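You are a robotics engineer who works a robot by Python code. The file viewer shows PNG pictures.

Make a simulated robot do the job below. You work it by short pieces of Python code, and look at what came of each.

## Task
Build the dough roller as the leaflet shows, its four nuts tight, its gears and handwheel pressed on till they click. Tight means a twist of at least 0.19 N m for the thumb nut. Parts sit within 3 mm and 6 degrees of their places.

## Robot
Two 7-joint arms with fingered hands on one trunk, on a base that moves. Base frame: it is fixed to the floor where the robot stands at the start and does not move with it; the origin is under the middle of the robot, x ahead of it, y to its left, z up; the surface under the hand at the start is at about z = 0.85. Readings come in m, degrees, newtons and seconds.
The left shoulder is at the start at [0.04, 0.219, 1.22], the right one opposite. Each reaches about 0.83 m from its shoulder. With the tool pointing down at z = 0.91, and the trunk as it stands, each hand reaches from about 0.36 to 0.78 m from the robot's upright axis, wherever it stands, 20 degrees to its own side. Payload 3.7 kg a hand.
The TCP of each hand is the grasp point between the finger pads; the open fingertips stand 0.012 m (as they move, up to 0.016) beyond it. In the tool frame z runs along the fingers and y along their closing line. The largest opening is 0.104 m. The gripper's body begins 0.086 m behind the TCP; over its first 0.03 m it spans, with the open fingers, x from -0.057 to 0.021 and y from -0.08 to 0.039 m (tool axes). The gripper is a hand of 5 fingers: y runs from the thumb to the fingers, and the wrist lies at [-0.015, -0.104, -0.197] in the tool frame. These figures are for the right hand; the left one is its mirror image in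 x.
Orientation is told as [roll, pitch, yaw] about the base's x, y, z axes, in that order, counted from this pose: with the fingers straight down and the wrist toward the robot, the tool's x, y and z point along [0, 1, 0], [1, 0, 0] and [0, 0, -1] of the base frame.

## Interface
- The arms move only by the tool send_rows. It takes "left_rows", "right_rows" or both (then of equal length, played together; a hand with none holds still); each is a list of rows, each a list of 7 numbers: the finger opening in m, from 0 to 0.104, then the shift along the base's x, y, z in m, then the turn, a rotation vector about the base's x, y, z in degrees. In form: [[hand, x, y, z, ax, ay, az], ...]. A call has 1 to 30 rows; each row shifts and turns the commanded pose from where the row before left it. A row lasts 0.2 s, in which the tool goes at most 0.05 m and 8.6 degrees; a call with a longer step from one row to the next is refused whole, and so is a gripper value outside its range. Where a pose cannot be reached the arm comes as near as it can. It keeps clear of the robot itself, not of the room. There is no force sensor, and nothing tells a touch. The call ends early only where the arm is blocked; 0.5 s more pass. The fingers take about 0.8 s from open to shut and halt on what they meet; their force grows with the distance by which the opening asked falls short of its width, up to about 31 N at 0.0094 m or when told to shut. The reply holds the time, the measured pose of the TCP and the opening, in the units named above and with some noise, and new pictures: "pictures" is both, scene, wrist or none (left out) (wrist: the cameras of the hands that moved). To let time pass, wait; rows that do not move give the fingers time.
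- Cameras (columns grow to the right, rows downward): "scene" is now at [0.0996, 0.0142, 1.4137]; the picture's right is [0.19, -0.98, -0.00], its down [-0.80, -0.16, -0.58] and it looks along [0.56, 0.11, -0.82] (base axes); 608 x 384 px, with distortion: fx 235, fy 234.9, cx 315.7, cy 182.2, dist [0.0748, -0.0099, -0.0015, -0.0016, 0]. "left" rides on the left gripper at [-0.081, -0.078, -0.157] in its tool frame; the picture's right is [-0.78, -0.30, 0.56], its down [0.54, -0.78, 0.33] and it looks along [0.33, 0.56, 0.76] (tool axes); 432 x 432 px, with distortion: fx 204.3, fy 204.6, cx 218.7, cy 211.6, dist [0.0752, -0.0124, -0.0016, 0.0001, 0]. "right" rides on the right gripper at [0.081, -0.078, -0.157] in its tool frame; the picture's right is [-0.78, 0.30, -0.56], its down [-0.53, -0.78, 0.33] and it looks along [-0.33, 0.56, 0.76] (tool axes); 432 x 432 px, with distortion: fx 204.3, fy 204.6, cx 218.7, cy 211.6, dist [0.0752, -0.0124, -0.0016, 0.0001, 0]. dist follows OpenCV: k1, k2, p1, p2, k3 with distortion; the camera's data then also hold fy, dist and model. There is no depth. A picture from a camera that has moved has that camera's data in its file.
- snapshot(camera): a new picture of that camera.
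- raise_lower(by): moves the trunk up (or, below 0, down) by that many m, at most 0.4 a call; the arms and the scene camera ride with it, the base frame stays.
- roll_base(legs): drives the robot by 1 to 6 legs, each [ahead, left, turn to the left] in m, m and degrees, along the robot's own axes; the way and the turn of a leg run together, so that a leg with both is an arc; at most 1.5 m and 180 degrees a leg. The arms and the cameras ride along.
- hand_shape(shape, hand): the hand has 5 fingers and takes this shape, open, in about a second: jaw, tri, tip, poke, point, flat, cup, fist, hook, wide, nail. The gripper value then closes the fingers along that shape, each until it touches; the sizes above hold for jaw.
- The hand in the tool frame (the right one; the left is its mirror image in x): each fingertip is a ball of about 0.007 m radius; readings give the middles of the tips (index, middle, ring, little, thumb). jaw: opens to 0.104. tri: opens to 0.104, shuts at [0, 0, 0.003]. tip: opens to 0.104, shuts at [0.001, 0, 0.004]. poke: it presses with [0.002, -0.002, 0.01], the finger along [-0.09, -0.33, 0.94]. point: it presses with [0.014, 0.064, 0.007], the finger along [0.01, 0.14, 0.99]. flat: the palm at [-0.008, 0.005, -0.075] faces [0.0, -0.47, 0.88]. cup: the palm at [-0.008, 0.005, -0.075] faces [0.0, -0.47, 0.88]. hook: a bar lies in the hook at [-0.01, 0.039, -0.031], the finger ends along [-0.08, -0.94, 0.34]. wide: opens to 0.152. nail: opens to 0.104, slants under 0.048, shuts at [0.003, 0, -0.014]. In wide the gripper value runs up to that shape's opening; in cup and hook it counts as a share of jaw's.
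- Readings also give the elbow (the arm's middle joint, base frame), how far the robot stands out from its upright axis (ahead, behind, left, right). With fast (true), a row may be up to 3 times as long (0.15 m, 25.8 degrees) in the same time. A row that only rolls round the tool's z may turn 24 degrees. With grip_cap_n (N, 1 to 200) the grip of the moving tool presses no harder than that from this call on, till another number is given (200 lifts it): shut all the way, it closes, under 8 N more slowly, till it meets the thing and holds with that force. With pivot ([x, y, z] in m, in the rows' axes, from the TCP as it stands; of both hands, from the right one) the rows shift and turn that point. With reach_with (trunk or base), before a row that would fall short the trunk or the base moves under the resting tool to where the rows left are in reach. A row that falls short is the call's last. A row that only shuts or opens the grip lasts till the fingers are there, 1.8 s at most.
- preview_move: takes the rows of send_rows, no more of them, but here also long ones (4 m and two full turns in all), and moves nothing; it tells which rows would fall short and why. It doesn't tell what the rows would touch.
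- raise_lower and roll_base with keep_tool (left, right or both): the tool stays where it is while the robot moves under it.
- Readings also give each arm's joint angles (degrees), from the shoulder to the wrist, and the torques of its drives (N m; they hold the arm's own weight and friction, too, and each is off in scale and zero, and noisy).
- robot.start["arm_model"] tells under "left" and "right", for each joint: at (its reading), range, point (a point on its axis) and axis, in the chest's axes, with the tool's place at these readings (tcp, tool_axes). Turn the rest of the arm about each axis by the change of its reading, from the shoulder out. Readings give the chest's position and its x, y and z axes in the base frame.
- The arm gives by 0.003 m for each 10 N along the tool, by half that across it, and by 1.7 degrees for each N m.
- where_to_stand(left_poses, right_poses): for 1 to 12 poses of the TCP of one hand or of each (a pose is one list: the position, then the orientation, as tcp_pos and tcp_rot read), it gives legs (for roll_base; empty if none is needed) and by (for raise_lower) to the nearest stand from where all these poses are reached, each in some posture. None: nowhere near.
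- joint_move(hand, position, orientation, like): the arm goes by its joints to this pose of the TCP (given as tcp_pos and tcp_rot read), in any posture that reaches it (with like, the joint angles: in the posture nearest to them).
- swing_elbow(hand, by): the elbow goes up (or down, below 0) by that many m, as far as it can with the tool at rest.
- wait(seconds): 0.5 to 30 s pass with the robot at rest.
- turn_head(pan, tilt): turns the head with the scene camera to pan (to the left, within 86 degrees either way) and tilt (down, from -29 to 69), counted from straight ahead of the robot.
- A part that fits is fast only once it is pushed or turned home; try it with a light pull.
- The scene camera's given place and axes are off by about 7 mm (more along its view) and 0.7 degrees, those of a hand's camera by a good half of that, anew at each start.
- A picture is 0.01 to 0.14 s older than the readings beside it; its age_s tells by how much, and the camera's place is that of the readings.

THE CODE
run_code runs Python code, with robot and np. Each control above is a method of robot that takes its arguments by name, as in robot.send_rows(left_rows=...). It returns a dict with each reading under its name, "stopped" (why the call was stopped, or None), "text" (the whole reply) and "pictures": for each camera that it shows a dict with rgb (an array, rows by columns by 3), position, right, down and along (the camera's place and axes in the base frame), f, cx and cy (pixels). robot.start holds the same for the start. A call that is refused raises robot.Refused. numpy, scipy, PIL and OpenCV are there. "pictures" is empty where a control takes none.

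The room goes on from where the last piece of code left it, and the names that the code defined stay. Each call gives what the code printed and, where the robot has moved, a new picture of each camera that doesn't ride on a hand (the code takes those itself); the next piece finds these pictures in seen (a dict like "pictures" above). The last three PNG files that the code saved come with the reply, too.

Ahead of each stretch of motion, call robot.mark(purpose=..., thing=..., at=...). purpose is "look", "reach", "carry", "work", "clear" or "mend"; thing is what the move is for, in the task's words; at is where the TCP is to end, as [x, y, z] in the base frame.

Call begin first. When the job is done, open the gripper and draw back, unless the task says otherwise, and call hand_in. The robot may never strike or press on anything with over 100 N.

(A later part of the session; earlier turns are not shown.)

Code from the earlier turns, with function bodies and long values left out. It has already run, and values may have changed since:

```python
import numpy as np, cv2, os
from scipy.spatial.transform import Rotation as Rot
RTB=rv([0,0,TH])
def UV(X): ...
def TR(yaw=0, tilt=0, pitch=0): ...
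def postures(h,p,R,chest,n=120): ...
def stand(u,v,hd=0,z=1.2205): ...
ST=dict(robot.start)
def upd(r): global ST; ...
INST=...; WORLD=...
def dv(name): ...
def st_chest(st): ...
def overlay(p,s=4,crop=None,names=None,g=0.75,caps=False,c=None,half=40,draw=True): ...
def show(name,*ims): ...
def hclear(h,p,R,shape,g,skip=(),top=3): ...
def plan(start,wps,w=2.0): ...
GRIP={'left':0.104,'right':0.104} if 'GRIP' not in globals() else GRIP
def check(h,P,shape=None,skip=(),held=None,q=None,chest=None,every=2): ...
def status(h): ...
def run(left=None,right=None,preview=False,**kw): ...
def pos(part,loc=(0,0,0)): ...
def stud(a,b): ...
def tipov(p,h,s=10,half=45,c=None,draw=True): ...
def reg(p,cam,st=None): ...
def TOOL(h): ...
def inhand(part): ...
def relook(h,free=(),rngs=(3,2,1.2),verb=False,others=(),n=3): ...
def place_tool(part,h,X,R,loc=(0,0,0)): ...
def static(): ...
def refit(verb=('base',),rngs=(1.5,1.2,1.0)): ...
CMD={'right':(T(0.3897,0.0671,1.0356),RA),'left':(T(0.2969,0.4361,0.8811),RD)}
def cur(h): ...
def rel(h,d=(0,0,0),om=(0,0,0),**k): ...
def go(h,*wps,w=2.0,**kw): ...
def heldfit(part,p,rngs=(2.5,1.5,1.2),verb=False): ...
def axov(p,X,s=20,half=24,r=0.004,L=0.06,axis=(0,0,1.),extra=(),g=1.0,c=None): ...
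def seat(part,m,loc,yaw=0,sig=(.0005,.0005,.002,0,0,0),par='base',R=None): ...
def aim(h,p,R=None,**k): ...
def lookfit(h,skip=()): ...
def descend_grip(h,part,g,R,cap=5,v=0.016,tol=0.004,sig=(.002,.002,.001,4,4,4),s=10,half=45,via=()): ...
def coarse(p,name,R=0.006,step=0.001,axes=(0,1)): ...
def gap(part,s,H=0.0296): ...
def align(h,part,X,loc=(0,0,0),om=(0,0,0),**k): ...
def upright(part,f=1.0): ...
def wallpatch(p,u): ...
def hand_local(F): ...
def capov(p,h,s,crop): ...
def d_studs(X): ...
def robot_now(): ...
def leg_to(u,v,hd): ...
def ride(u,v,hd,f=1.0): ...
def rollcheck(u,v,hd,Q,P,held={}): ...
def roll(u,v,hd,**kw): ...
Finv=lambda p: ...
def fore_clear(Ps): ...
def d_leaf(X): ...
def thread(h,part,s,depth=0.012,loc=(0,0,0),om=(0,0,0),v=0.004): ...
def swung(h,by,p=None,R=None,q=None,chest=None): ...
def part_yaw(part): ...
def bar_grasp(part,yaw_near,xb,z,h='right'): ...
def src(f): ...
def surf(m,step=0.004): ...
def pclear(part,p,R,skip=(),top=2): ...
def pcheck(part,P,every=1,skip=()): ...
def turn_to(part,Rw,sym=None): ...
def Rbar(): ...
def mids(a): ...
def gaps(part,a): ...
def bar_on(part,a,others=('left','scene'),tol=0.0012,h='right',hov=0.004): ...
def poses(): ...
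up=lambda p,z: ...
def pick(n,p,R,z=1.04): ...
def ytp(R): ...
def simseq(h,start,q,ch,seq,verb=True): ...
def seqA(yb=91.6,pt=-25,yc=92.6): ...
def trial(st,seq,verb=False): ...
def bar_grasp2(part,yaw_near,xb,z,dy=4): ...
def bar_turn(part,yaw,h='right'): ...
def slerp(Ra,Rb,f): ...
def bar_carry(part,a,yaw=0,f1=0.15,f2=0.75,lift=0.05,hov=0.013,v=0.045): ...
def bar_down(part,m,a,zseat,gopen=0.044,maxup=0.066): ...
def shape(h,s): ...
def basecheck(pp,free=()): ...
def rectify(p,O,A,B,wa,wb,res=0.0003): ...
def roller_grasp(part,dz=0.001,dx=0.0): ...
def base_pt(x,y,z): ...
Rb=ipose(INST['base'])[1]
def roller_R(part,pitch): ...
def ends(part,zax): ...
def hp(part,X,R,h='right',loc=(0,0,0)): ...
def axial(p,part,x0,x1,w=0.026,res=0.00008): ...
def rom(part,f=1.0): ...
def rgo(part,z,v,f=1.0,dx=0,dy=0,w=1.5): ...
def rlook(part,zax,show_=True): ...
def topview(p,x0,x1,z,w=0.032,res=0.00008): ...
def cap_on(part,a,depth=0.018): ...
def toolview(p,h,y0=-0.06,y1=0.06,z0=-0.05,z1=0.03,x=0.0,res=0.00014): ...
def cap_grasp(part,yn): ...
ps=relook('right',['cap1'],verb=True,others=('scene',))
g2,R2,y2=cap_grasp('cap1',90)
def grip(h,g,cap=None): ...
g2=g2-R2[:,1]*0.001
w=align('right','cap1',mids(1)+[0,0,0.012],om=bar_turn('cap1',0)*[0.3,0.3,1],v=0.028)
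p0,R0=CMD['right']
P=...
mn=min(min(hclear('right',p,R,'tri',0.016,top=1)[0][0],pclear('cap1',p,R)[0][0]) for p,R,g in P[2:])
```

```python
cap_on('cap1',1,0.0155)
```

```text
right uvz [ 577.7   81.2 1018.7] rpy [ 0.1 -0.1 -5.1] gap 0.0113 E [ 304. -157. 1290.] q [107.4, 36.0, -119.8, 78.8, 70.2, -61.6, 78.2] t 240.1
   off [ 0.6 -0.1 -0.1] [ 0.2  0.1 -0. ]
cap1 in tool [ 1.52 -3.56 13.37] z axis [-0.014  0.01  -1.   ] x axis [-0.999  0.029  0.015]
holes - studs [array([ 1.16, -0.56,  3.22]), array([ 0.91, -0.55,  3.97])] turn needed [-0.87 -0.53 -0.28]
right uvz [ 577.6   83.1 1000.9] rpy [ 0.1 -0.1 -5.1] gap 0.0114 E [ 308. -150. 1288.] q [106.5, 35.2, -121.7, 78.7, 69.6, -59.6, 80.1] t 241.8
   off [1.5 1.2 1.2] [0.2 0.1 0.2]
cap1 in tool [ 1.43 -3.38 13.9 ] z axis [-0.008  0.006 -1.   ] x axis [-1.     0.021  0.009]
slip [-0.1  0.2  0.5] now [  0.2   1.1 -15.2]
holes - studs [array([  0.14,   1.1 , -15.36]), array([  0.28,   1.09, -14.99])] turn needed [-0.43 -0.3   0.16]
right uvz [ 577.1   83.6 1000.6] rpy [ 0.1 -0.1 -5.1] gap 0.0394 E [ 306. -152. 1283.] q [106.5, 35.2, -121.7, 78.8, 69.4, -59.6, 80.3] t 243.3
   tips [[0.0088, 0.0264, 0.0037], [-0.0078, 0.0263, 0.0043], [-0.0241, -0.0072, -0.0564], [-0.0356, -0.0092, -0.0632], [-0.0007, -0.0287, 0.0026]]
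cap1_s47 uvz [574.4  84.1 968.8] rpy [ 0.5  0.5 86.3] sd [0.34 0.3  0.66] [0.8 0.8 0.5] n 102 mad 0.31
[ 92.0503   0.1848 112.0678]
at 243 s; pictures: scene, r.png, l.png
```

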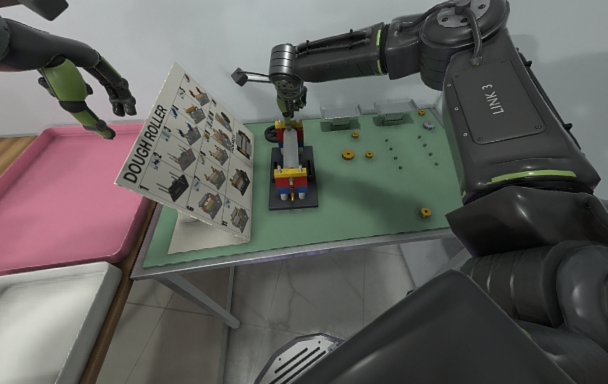

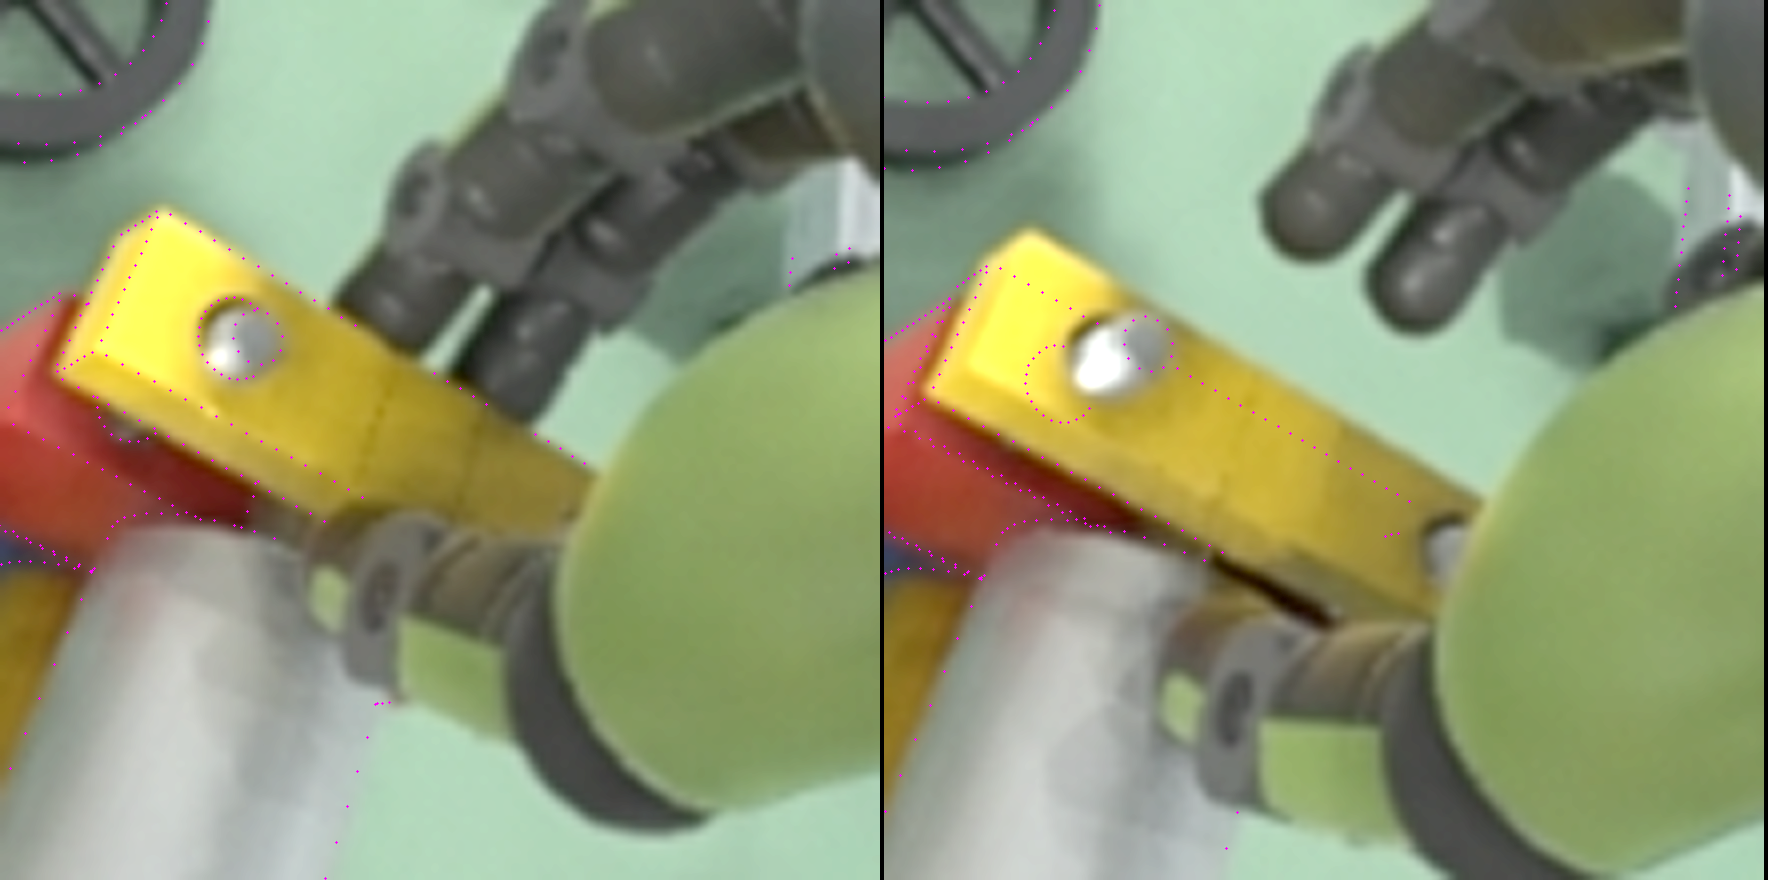

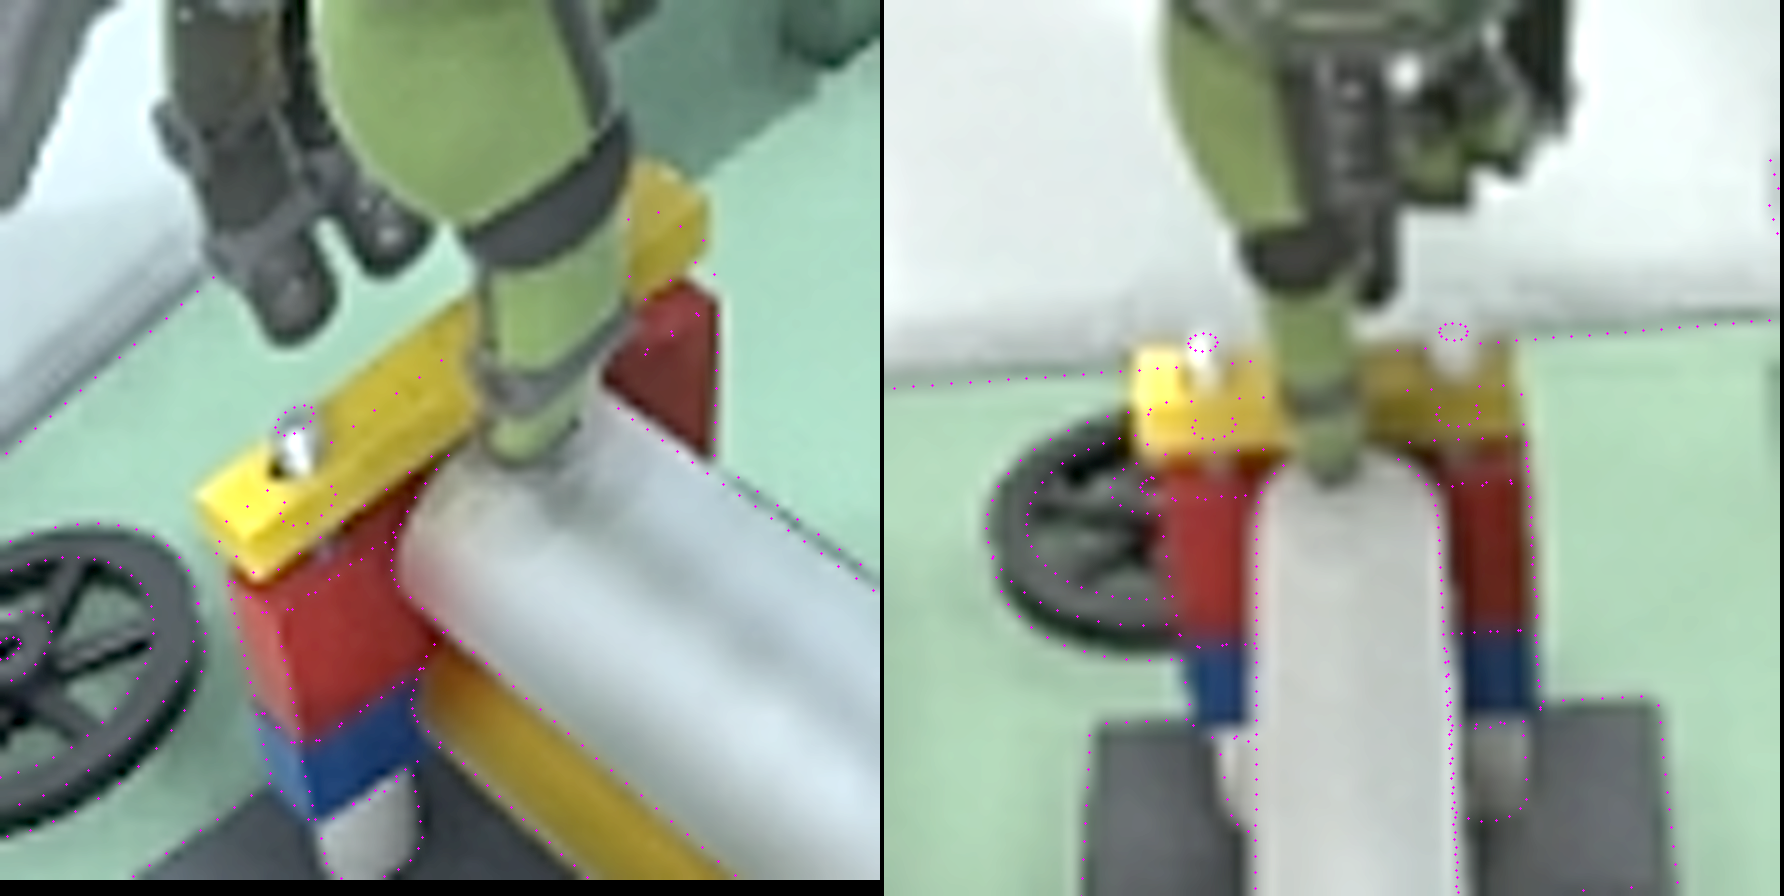

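```python
I=INST[WORLD['cap1']]; I['t']=np.array([0.092,0,0.124]); I['t0']=I['t'].copy(); I['R']=I['R0'].copy(); I['sig']=np.r_[.002,.001,.005,np.radians([5,12,2])]
pp=relook('right',['cap1'],rngs=(4,3,2,1.2),others=('left','scene'),verb=True); print(I['t']*1e3,Rot.from_matrix(I['R']@I['R0'].T).as_rotvec(degrees=True))
show('r.png',overlay(pp[0],10,c=mids(1)+[0,0,-0.015],half=45),overlay(pp[1],14,c=mids(1)+[0,0,-0.015],half=34))
```

```text
cap1_s47 uvz [574.2  84.9 980.6] rpy [ 2.4  0.4 86.1] sd [0.35 0.26 0.58] [0.8 1.1 0.5] n 145 mad 0.12
[ 91.8348   1.001  123.8529] [-0.3873  2.3603 -0.229 ]
at 243 s; pictures: r.png
```

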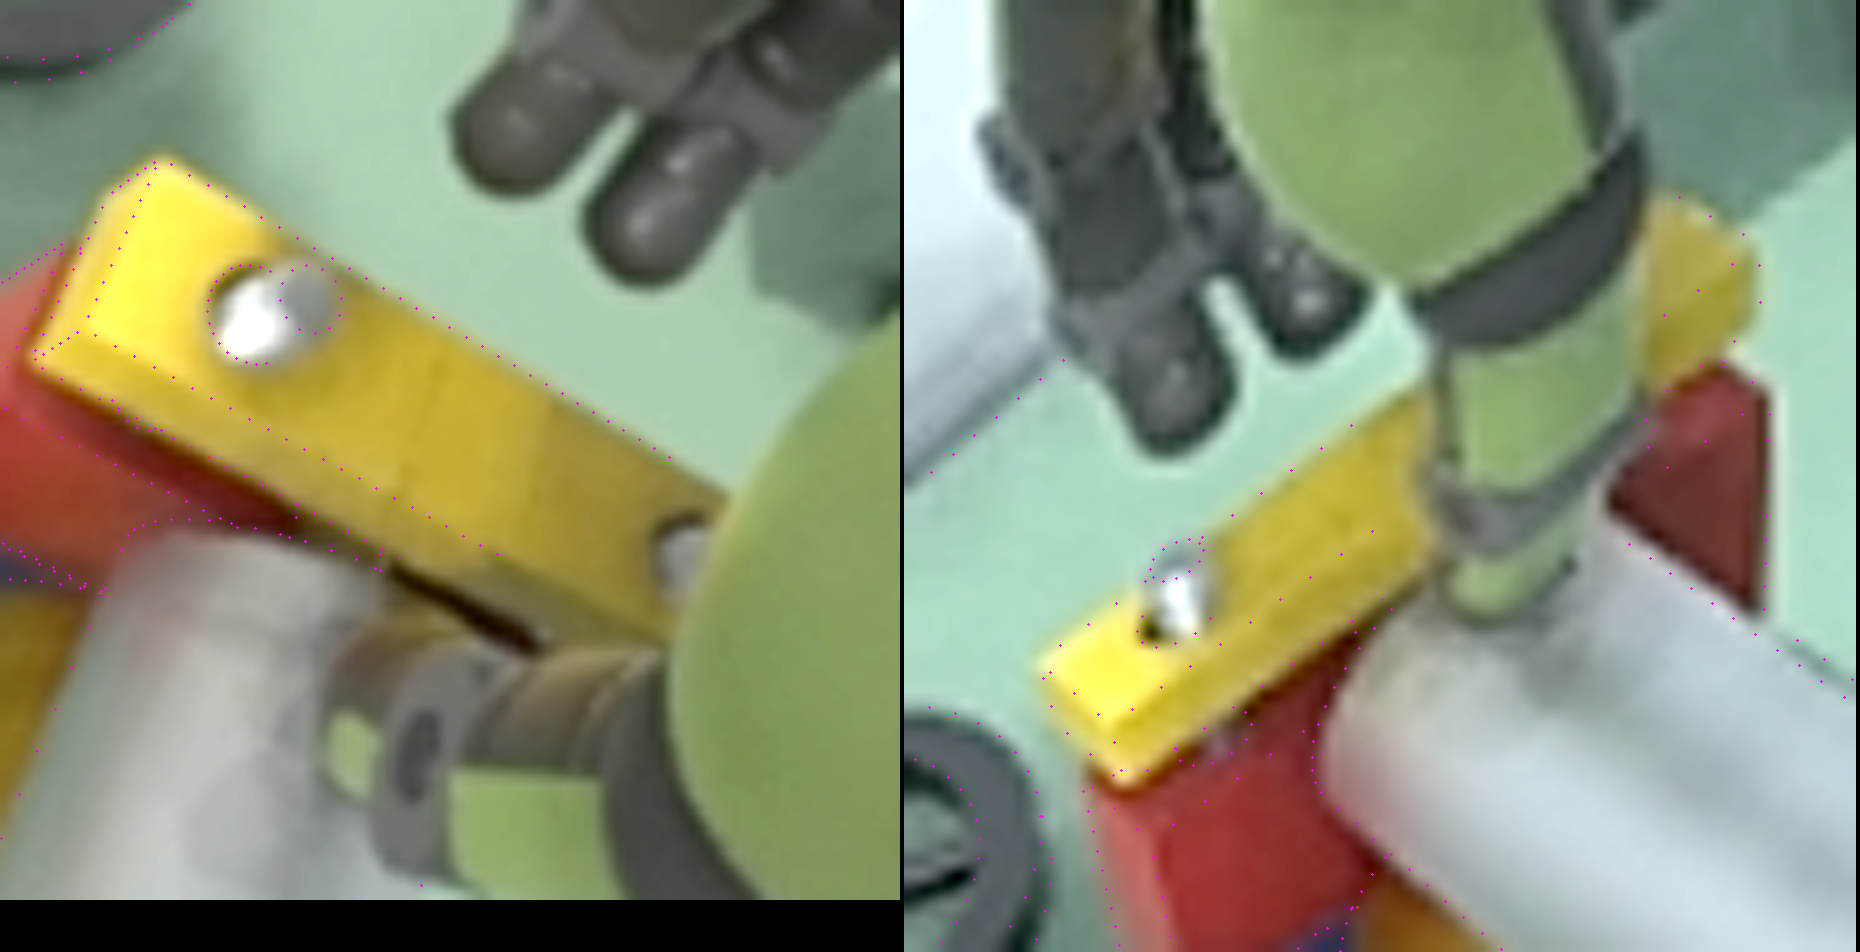

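```python
a,B=TOOL('right'); F=np.array(ST['right_fingertips'])[:2].mean(0); top=pos('cap1',(0,0,dv('capH'))); print(F,UV(top)*1e3)
def tipgoal(d):  # fingertips' lowest point to the cap's top + d (base axes)
    return top+Rb@np.array(d)+[0,0,0.007]-B@F
W=[aim('right',a+[0,0,0.007],v=0.007),aim('right',tipgoal((0,0.0005,0.005)),v=0.012),aim('right',tipgoal((0,0.0005,-0.0008)),v=0.003),aim('right',tipgoal((0,-0.0022,-0.002)),v=0.0012)]
P=plan(cur('right'),W,w=1.2); print([hclear('right',p-CMD['right'][0]+a,R,'tri',0.04,top=2) for p,R,g in P])
robot.mark(purpose='mend',thing='second yellow cap',at=[float(x) for x in tipgoal((0,-0.002,-0.002))])
run(right=P)
pp=relook('right',others=('left','scene'))
show('r.png',overlay(pp[0],10,c=mids(1)+[0,0,-0.015],half=45),overlay(pp[1],14,c=mids(1)+[0,0,-0.015],half=34))
```

```text
[0.0005 0.0263 0.004 ] [574.6714  84.9786 992.0612]
[[(9.9, 'silver', 'thb2'), (10.5, 'cap1', 'thb2')], [(13.3, 'cap1', 'mid2'), (14.3, 'silver', 'thb2')], [(6.7, 'cap1', 'mid2'), (13.2, 'base', 'mid2')], [(4.9, 'cap1', 'mid2'), (7.5, 'base', 'ix2')], [(3.6, 'cap1', 'mid2'), (5.8, 'base', 'ix2')], [(0.9, 'cap1', 'mid2'), (5.4, 'base', 'ix2')], [(-0.8, 'cap1', 'mid2'), (5.8, 'base', 'ix2')], [(-1.4, 'cap1', 'mid2'), (5.9, 'base', 'mid2')], [(-1.8, 'cap1', 'mid2'), (4.9, 'base', 'mid2')], [(-1.9, 'cap1', 'mid2'), (4.5, 'base', 'mid2')]]
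right uvz [ 547.3   82.9 1001.9] rpy [ 0.1 -0.2 -5.1] gap 0.0397 E [ 304. -165. 1291.] q [108.1, 37.7, -121.6, 87.0, 66.5, -62.6, 85.6] t 245.7
   off [0.4 0.2 0.5] [0.2 0.  0.2]
at 246 s; pictures: scene, r.png
```

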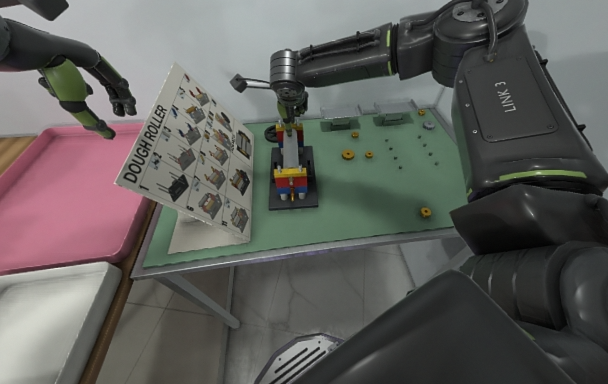

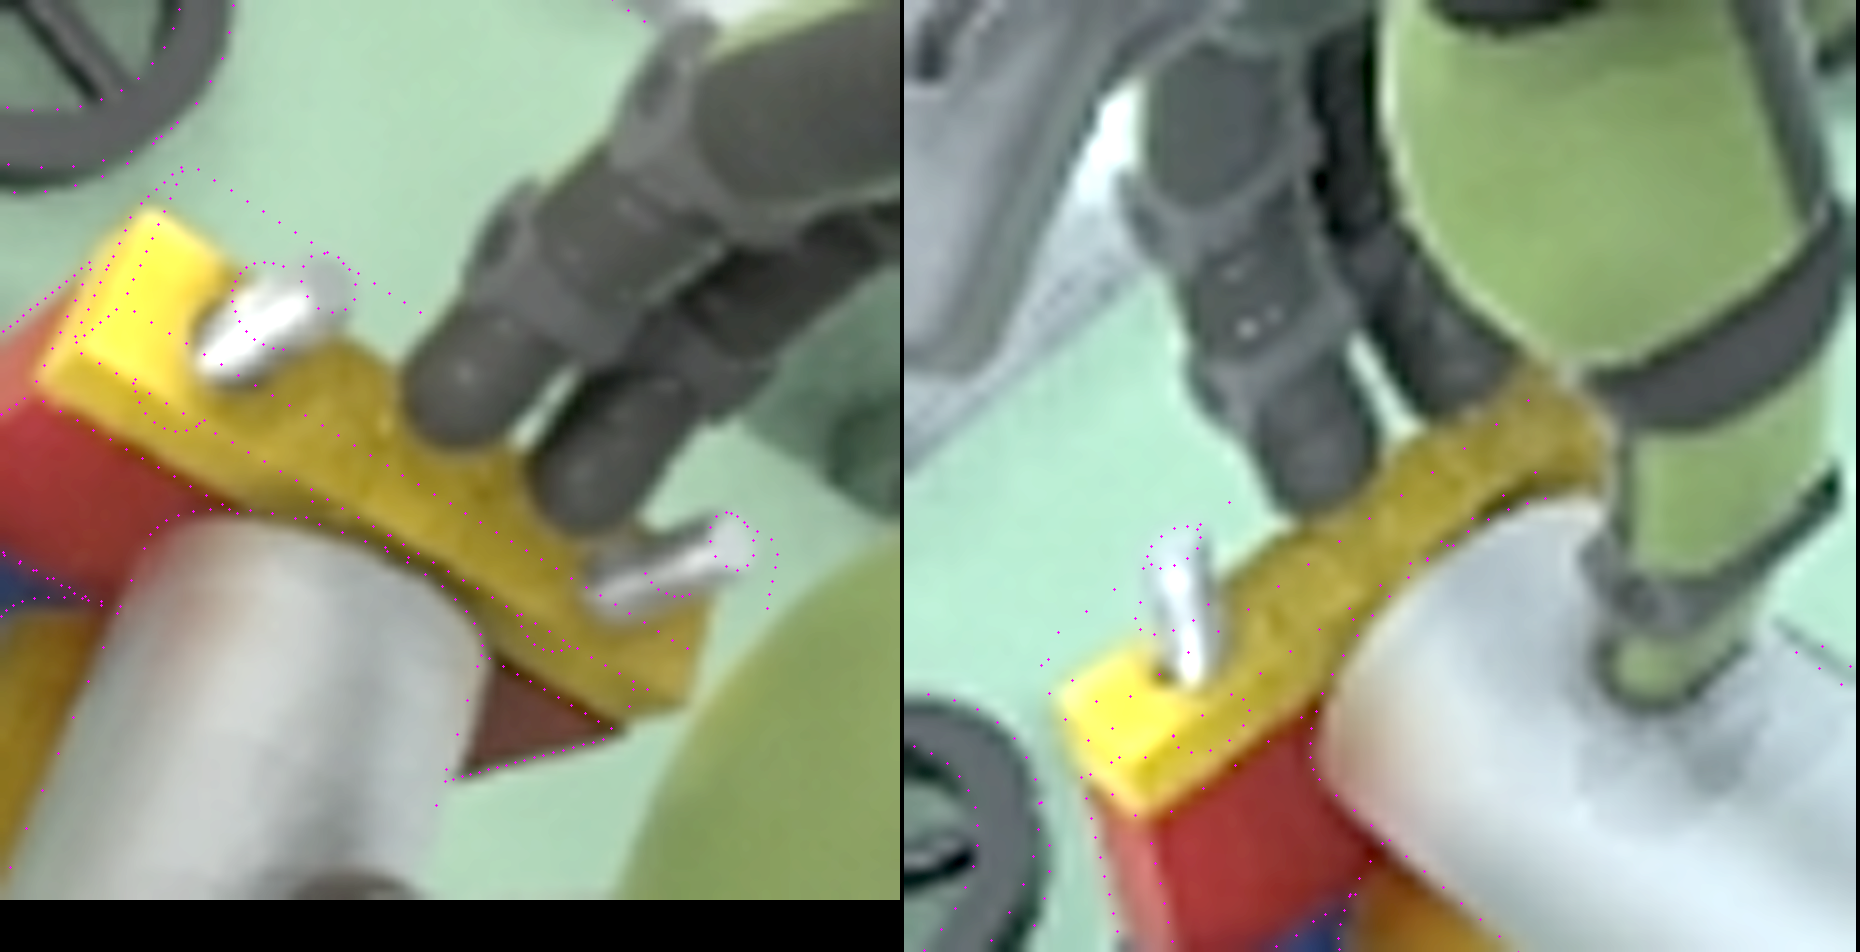

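```python
seat('cap1','cap',(dv('sl')/2,0,0.113),90,sig=(.001,.001,.004,3,6,1)); I=INST[WORLD['cap1']]
pp=relook('right',['cap1','red2'],rngs=(3,2,1.2),others=('left','scene'),verb=True); print(I['t']*1e3,Rot.from_matrix(I['R']@I['R0'].T).as_rotvec(degrees=True),INST[WORLD['red2']]['t']*1e3)
show('r.png',overlay(pp[0],10,c=mids(1)+[0,0,-0.025],half=45),overlay(pp[1],20,c=stud(1,1)+[0,0,-0.03],half=23))
```

```text
cap1_s48 uvz [574.3  84.1 970.3] rpy [-0.1  0.1 86.6] sd [0.4  0.29 0.59] [0.6 1.1 0.4] n 143 mad 0.16
red2_s39 uvz [573.6  83.3 929.6] rpy [ 0.4 -0.2 86.6] sd [0.33 0.26 0.81] [0.5 0.5 0.3] n 93 mad 0.14
[ 92.0172   0.2003 113.5161] [-0.1336 -0.0899  0.2966] [91.3756 -0.699  72.7956]
at 246 s; pictures: r.png
```

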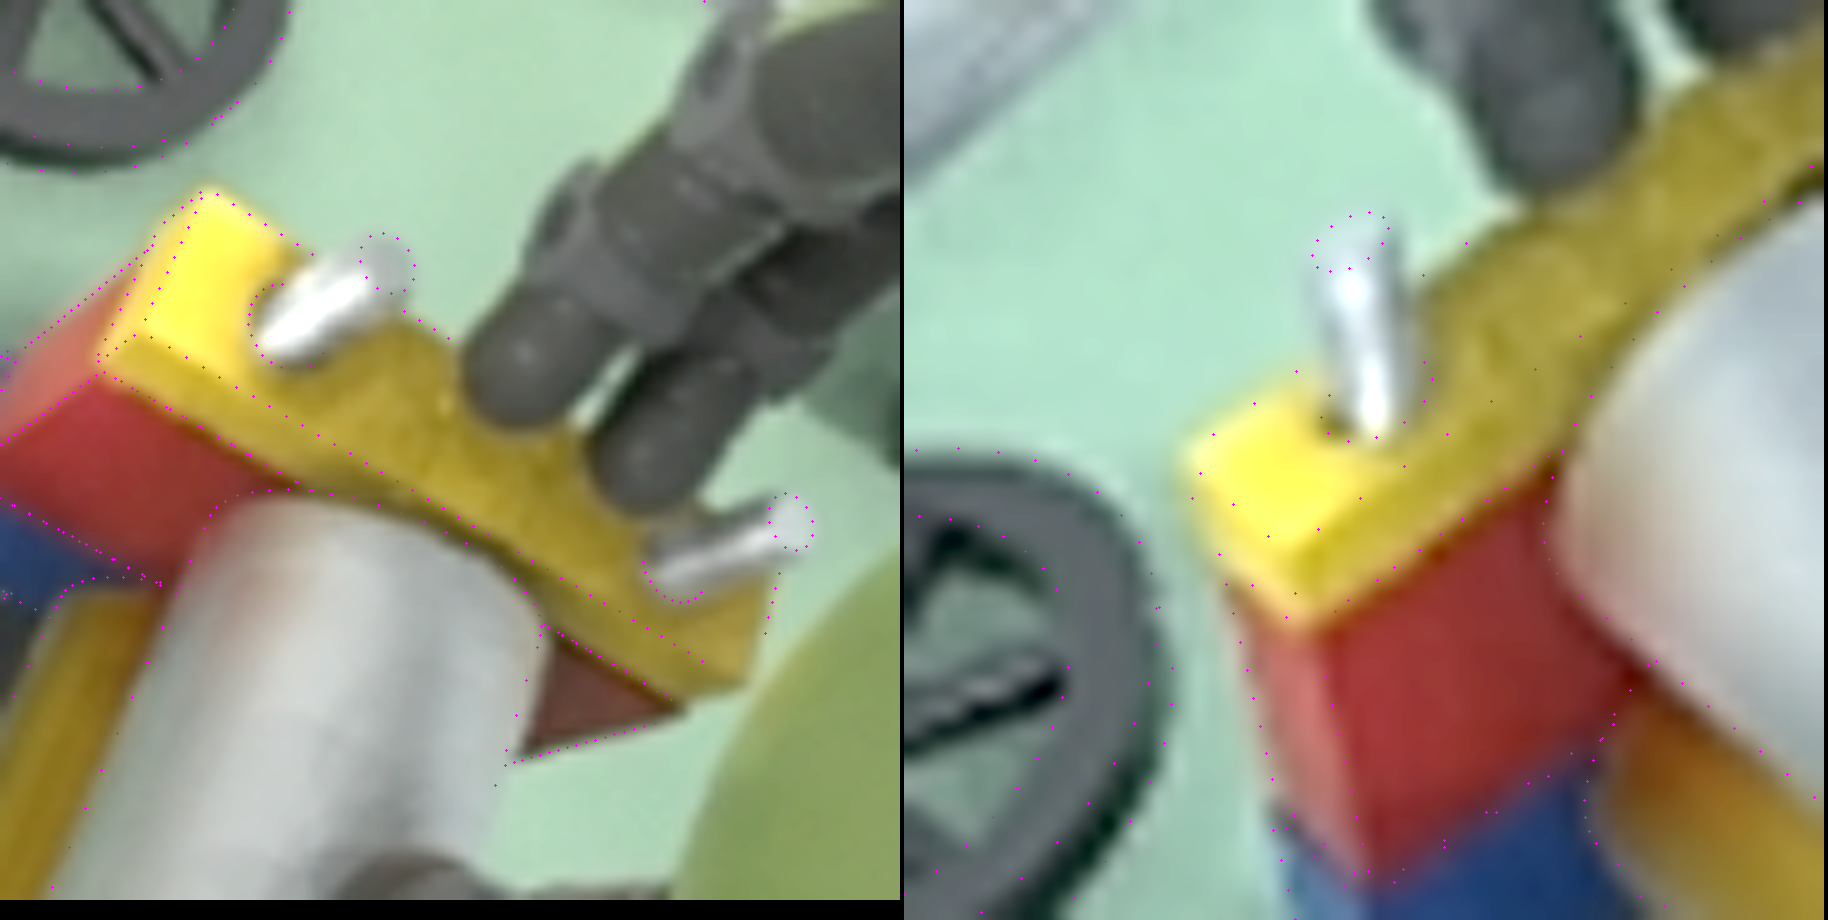

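```python
INST[WORLD['red2']]['t']=np.array([0.0917,-0.0003,0.072]); INST[WORLD['red2']]['R']=INST[WORLD['red2']]['R0'].copy()
def yawmap(X,ch,h='right'):
    for y in range(-140,241,20):
        o=postures(h,X,TR(y),ch)
        if o is None: print(y,'-',end=' | '); continue
        Q,E,S,W=o; sg=1 if h=='left' else -1; k=(((E-ch[0])@ch[1])[:,1]*sg>0.10)&(Q[:,5]<0)&(Q[:,0]>0)&(Q[:,2]<0)
        if not k.any(): print(y,'x',end=' | '); continue
        z=E[k,2]; i=np.argmin(abs(z-1.29)); print(y,'%.2f-%.2f'%(z.min(),z.max()),'q4 %d q5 %d q6 %d q7 %d'%tuple(Q[k][i][3:]),end=' | ')
    print()
for nm,ch in (('now',st_chest(ST)),('fwd',stand(0.012,0.099,21.5))):
    for a,b in ((-1,-1),(-1,1),(1,-1),(1,1)):
        if nm=='fwd' and a<0: continue
        print(nm,a,b); yawmap(stud(a,b)+[0,0,0.003],ch)
```

```text
now -1 -1
-140 1.25-1.34 q4 72 q5 125 q6 -105 q7 -158 | -120 1.26-1.30 q4 78 q5 115 q6 -108 q7 -170 | -100 1.35-1.37 q4 86 q5 118 q6 -94 q7 171 | -80 1.26-1.38 q4 95 q5 93 q6 -107 q7 164 | -60 1.24-1.40 q4 104 q5 82 q6 -104 q7 151 | -40 1.21-1.41 q4 113 q5 71 q6 -99 q7 137 | -20 0.96-1.40 q4 120 q5 63 q6 -90 q7 121 | 0 1.04-1.38 q4 124 q5 56 q6 -77 q7 103 | 20 0.96-1.36 q4 125 q5 55 q6 -62 q7 82 | 40 0.96-1.35 q4 122 q5 63 q6 -47 q7 55 | 60 0.97-1.33 q4 116 q5 85 q6 -35 q7 18 | 80 0.99-1.33 q4 108 q5 113 q6 -37 q7 -24 | 100 1.01-1.33 q4 99 q5 134 q6 -46 q7 -58 | 120 1.04-1.34 q4 90 q5 144 q6 -59 q7 -82 | 140 1.08-1.33 q4 81 q5 148 q6 -73 q7 -100 | 160 1.13-1.33 q4 74 q5 147 q6 -85 q7 -116 | 180 1.18-1.33 q4 70 q5 141 q6 -95 q7 -130 | 200 1.22-1.33 q4 69 q5 136 q6 -100 q7 -145 | 220 1.25-1.34 q4 72 q5 125 q6 -105 q7 -158 | 240 1.26-1.30 q4 78 q5 115 q6 -108 q7 -170 | 
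now -1 1
-140 1.25-1.33 q4 61 q5 132 q6 -105 q7 -161 | -120 1.26-1.28 q4 67 q5 117 q6 -109 q7 -171 | -100 1.33-1.36 q4 75 q5 119 q6 -98 q7 171 | -80 1.26-1.38 q4 85 q5 95 q6 -107 q7 163 | -60 1.25-1.40 q4 95 q5 85 q6 -103 q7 151 | -40 1.21-1.41 q4 105 q5 74 q6 -98 q7 137 | -20 0.97-1.41 q4 112 q5 65 q6 -91 q7 122 | 0 0.96-1.41 q4 118 q5 58 q6 -79 q7 106 | 20 0.96-1.39 q4 120 q5 56 q6 -64 q7 86 | 40 0.96-1.38 q4 118 q5 62 q6 -50 q7 61 | 60 0.97-1.36 q4 113 q5 80 q6 -36 q7 27 | 80 0.98-1.35 q4 105 q5 109 q6 -36 q7 -16 | 100 1.00-1.35 q4 95 q5 132 q6 -44 q7 -53 | 120 1.04-1.33 q4 85 q5 144 q6 -58 q7 -78 | 140 1.08-1.32 q4 76 q5 148 q6 -72 q7 -97 | 160 1.13-1.31 q4 67 q5 150 q6 -84 q7 -115 | 180 1.18-1.32 q4 61 q5 149 q6 -94 q7 -132 | 200 1.22-1.32 q4 59 q5 141 q6 -101 q7 -147 | 220 1.25-1.33 q4 61 q5 132 q6 -105 q7 -161 | 240 1.26-1.28 q4 67 q5 117 q6 -109 q7 -171 | 
now 1 -1
-140 - | -120 - | -100 - | -80 1.14-1.27 q4 35 q5 110 q6 -91 q7 120 | -60 1.08-1.31 q4 56 q5 89 q6 -84 q7 116 | -40 1.05-1.33 q4 69 q5 77 q6 -77 q7 106 | -20 1.03-1.34 q4 78 q5 70 q6 -68 q7 92 | 0 1.03-1.34 q4 82 q5 70 q6 -54 q7 74 | 20 1.03-1.33 q4 81 q5 80 q6 -41 q7 48 | 40 1.04-1.32 q4 75 q5 105 q6 -34 q7 7 | 60 1.06-1.31 q4 65 q5 140 q6 -38 q7 -38 | 80 1.10-1.28 q4 50 q5 161 q6 -54 q7 -71 | 100 1.17-1.23 q4 22 q5 161 q6 -80 q7 -91 | 120 - | 140 - | 160 - | 180 - | 200 - | 220 - | 240 - | 
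now 1 1
-140 - | -120 - | -100 - | -80 - | -60 1.12-1.29 q4 42 q5 106 q6 -81 q7 111 | -40 1.07-1.32 q4 60 q5 83 q6 -76 q7 105 | -20 1.05-1.34 q4 70 q5 73 q6 -68 q7 92 | 0 1.04-1.34 q4 76 q5 73 q6 -55 q7 76 | 20 1.04-1.34 q4 76 q5 80 q6 -43 q7 50 | 40 1.05-1.33 q4 71 q5 105 q6 -34 q7 12 | 60 1.07-1.31 q4 61 q5 141 q6 -37 q7 -35 | 80 1.11-1.27 q4 44 q5 163 q6 -54 q7 -68 | 100 - | 120 - | 140 - | 160 - | 180 - | 200 - | 220 - | 240 - | 
fwd 1 -1
-140 1.25-1.28 q4 54 q5 124 q6 -109 q7 -171 | -120 1.32-1.33 q4 62 q5 127 q6 -100 q7 171 | -100 1.26-1.34 q4 73 q5 102 q6 -106 q7 164 | -80 1.25-1.36 q4 84 q5 89 q6 -105 q7 153 | -60 1.23-1.38 q4 94 q5 79 q6 -100 q7 141 | -40 0.99-1.38 q4 103 q5 69 q6 -94 q7 127 | -20 0.97-1.39 q4 110 q5 62 q6 -83 q7 112 | 0 0.97-1.37 q4 114 q5 58 q6 -69 q7 95 | 20 0.97-1.35 q4 114 q5 59 q6 -54 q7 73 | 40 0.98-1.33 q4 110 q5 72 q6 -41 q7 42 | 60 1.00-1.33 q4 104 q5 100 q6 -33 q7 0 | 80 1.01-1.33 q4 94 q5 126 q6 -40 q7 -40 | 100 1.03-1.33 q4 84 q5 142 q6 -53 q7 -69 | 120 1.07-1.31 q4 73 q5 152 q6 -67 q7 -92 | 140 1.11-1.30 q4 63 q5 156 q6 -80 q7 -111 | 160 1.17-1.30 q4 54 q5 155 q6 -92 q7 -129 | 180 1.21-1.30 q4 49 q5 152 q6 -100 q7 -146 | 200 1.24-1.30 q4 49 q5 145 q6 -104 q7 -162 | 220 1.25-1.28 q4 54 q5 124 q6 -109 q7 -171 | 240 1.32-1.33 q4 62 q5 127 q6 -100 q7 171 | 
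fwd 1 1
-140 x | -120 1.29-1.30 q4 50 q5 127 q6 -105 q7 170 | -100 1.25-1.33 q4 61 q5 106 q6 -106 q7 162 | -80 1.24-1.35 q4 74 q5 94 q6 -103 q7 152 | -60 1.22-1.37 q4 85 q5 82 q6 -100 q7 141 | -40 1.00-1.38 q4 95 q5 72 q6 -93 q7 128 | -20 0.98-1.39 q4 103 q5 64 q6 -85 q7 113 | 0 0.98-1.38 q4 108 q5 59 q6 -72 q7 97 | 20 0.97-1.38 q4 109 q5 60 q6 -57 q7 77 | 40 0.98-1.36 q4 107 q5 70 q6 -43 q7 49 | 60 0.99-1.35 q4 100 q5 95 q6 -34 q7 9 | 80 1.01-1.34 q4 91 q5 123 q6 -39 q7 -33 | 100 1.03-1.33 q4 81 q5 145 q6 -50 q7 -67 | 120 1.07-1.31 q4 69 q5 152 q6 -65 q7 -89 | 140 1.11-1.29 q4 57 q5 159 q6 -80 q7 -109 | 160 1.17-1.28 q4 45 q5 161 q6 -94 q7 -128 | 180 1.21-1.27 q4 36 q5 161 q6 -104 q7 -147 | 200 1.24-1.27 q4 34 q5 153 q6 -109 q7 -164 | 220 x | 240 1.29-1.30 q4 50 q5 127 q6 -105 q7 170 |
at 246 s; pictures: none, as the robot has not moved
```

```python
def nut_grasp(part,yaw):
    R=TR(yaw); return pos(part,(0,0,0.0146))+R[:,1]*0.002,R
g2,R2=nut_grasp('nutC',80); print(UV(g2)*1e3,hclear('right',g2,R2,'tri',0.04,top=3))
p0,R0=CMD['right']; p1=up(p0,1.035)
P=plan(cur('right'),[dict(p=p1,v=0.025),dict(p=up(0.5*p1+0.5*g2,1.02),R=slerp(R0,R2,0.55),v=0.045,a=8),dict(p=g2+[0,0,0.06],R=R2,v=0.045,a=8),dict(p=g2+[0,0,0.032],v=0.02)],w=2.5)
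check('right',P); print([hclear('right',p,R,'tri',g,top=1)[0][0] for p,R,g in P]); run(right=P,preview=True)
```

```text
[ 290.6608 -254.6593  871.3664] [(3.6, 'table', 'mid2'), (6.6, 'nutC', 'thb2'), (120.3, 'wallR', 'wrist')]
0 [ 547.   83. 1006.] g40 E [ 302. -165. 1291.] q [ 108.   38. -122.   87.   67.  -63.   85.] arm [251. 287. 302. 301. 156.] [(2.7, 'base', 'mid2'), (13.3, 'cap1', 'mid2')] 
2 [ 537.   69. 1029.] g40 E [ 292. -189. 1302.] q [ 112.   42. -121.   92.   68.  -63.   81.] arm [280. 263. 312. 324. 177.] [(17.9, 'base', 'mid2'), (36.3, 'cap1', 'mid2')] 
4 [ 499.   20. 1029.] g40 E [ 257. -264. 1293.] q [ 116.   57. -123.  105.   66.  -57.   67.] arm [344. 188. 343. 325. 188.] [(49.5, 'base', 'ix2'), (52.9, 'cap1', 'ix2')] 
6 [ 458.  -35. 1025.] g40 E [ 203. -332. 1264.] q [ 121.   73. -126.  113.   72.  -51.   41.] arm [411. 120. 372. 320. 223.] [(92.7, 'silver', 'ix2'), (102.9, 'base', 'ix1')] 
8 [ 415.  -91. 1014.] g40 E [ 138. -378. 1218.] q [ 125.   90. -126.  117.   85.  -52.    7.] arm [469.  74. 396. 303. 269.] [(122.2, 'cap2', 'ix2'), (125.4, 'red1', 'ix2')] 
10 [ 368. -153.  985.] g40 E [  70. -397. 1170.] q [ 125.  105. -125.  115.   97.  -59.  -27.] arm [469.  55. 420. 267. 317.] [(117.0, 'table', 'mid2'), (135.2, 'nutC', 'thb2')] 
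12 [ 320. -216.  952.] g40 E [  18. -398. 1140.] q [ 124.  116. -123.  110.  106.  -71.  -57.] arm [469.  54. 443. 239. 371.] [(71.8, 'nutC', 'thb2'), (83.8, 'table', 'mid2')] 
14 [ 292. -253.  918.] g40 E [  -3. -395. 1130.] q [ 123.  120. -125.  104.  108.  -76.  -74.] arm [469.  57. 455. 213. 399.] [(38.6, 'nutC', 'thb2'), (50.0, 'table', 'mid2')] 
16 [ 291. -255.  903.] g40 E [  -3. -395. 1128.] q [ 123.  120. -128.  103.  108.  -74.  -76.] arm [469.  57. 456. 199. 397.] [(25.6, 'nutC', 'thb2'), (35.6, 'table', 'mid2')] 
[2.7, 8.7, 17.9, 28.9, 49.5, 72.4, 92.7, 109.7, 122.2, 133.5, 117.0, 99.8, 71.8, 53.7, 38.6, 28.9, 25.6]
17 rows: every row is in reach
at 246 s; pictures: scene
```

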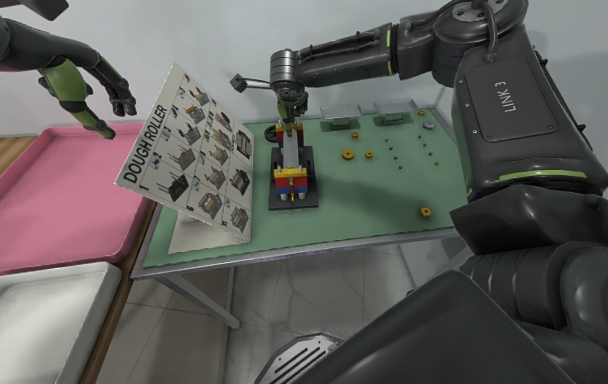

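```python
robot.mark(purpose='reach',thing='thumb nut',at=[float(x) for x in g2])
run(right=P)
ps=relook('right',['nutC'],verb=True,others=('scene',))
g2,R2=nut_grasp('nutC',80)
show('r.png',tipov(ps[0],'right',10,45,c=g2),overlay(ps[0],20,c=pos('nutC',(0,0,0.008)),half=22,draw=False,g=1.2))
```

```text
right uvz [ 289.8 -255.1  905.3] rpy [ 0.1  0.  80.1] gap 0.0397 E [  -3. -400. 1139.] q [119.4, 119.3, -126.0, 103.9, 110.1, -72.5, -76.0] t 249.6
   off [-0.9 -0.4  1.9] [0.  0.1 0.1]
nutC uvz [ 290.7 -256.6  856.8] rpy [ 0. -0. -0.] sd [0.2  0.27 0.  ] [0. 0. 0.] n 68 mad 0.12
at 250 s; pictures: scene, r.png
```

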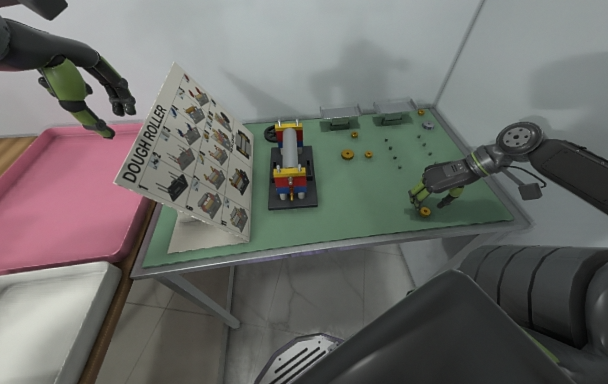

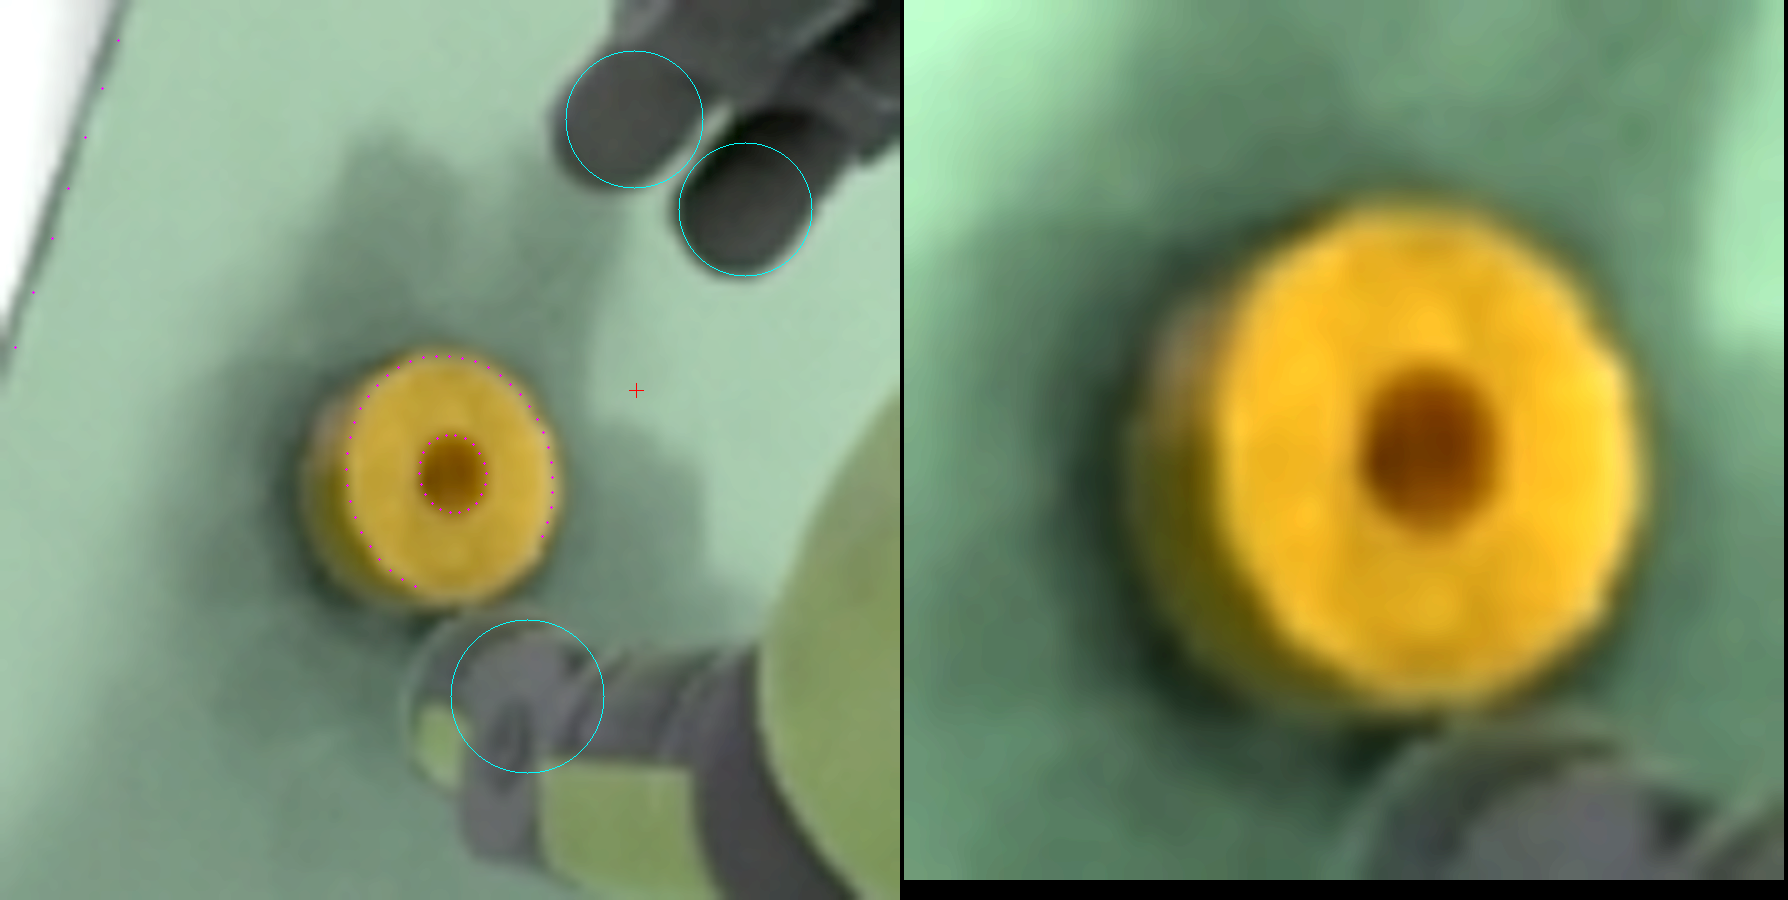

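```python
q=descend_grip('right','nutC',g2,R2,cap=6,s=12,half=36,v=0.012,tol=0.003)
```

```text
right uvz [ 292.2 -255.4  870.9] rpy [ 0.1  0.1 79.9] gap 0.0398 E [   4. -397. 1132.] q [121.7, 118.3, -133.6, 101.1, 109.6, -67.8, -79.3] t 251.0
   off [ 0.8 -1.2  1. ] [-0.1  0.1 -0.1]
goal in tool [ 1.4 -0.8 -0.7]
right uvz [ 292.3 -254.3  871.4] rpy [ 0.1  0.1 79.9] gap 0.0159 E [   4. -398. 1135.] q [121.6, 118.4, -133.4, 101.1, 109.6, -67.9, -79.2] t 252.4
   tips [[0.0089, 0.0141, 0.0044], [-0.0075, 0.0138, 0.0037], [-0.0253, -0.0072, -0.0558], [-0.0365, -0.0084, -0.0619], [-0.0002, -0.0221, 0.0033]]
nutC in tool [ 1.23 -2.69 14.61] z axis [ 0.001 -0.004 -1.   ] x axis [-0.985  0.175 -0.001]
nutC in tool [ 0.72 -2.21 14.14] z axis [ 0.041 -0.031 -0.999] x axis [-0.984  0.174 -0.045]
at 252 s; pictures: scene, r.png
```

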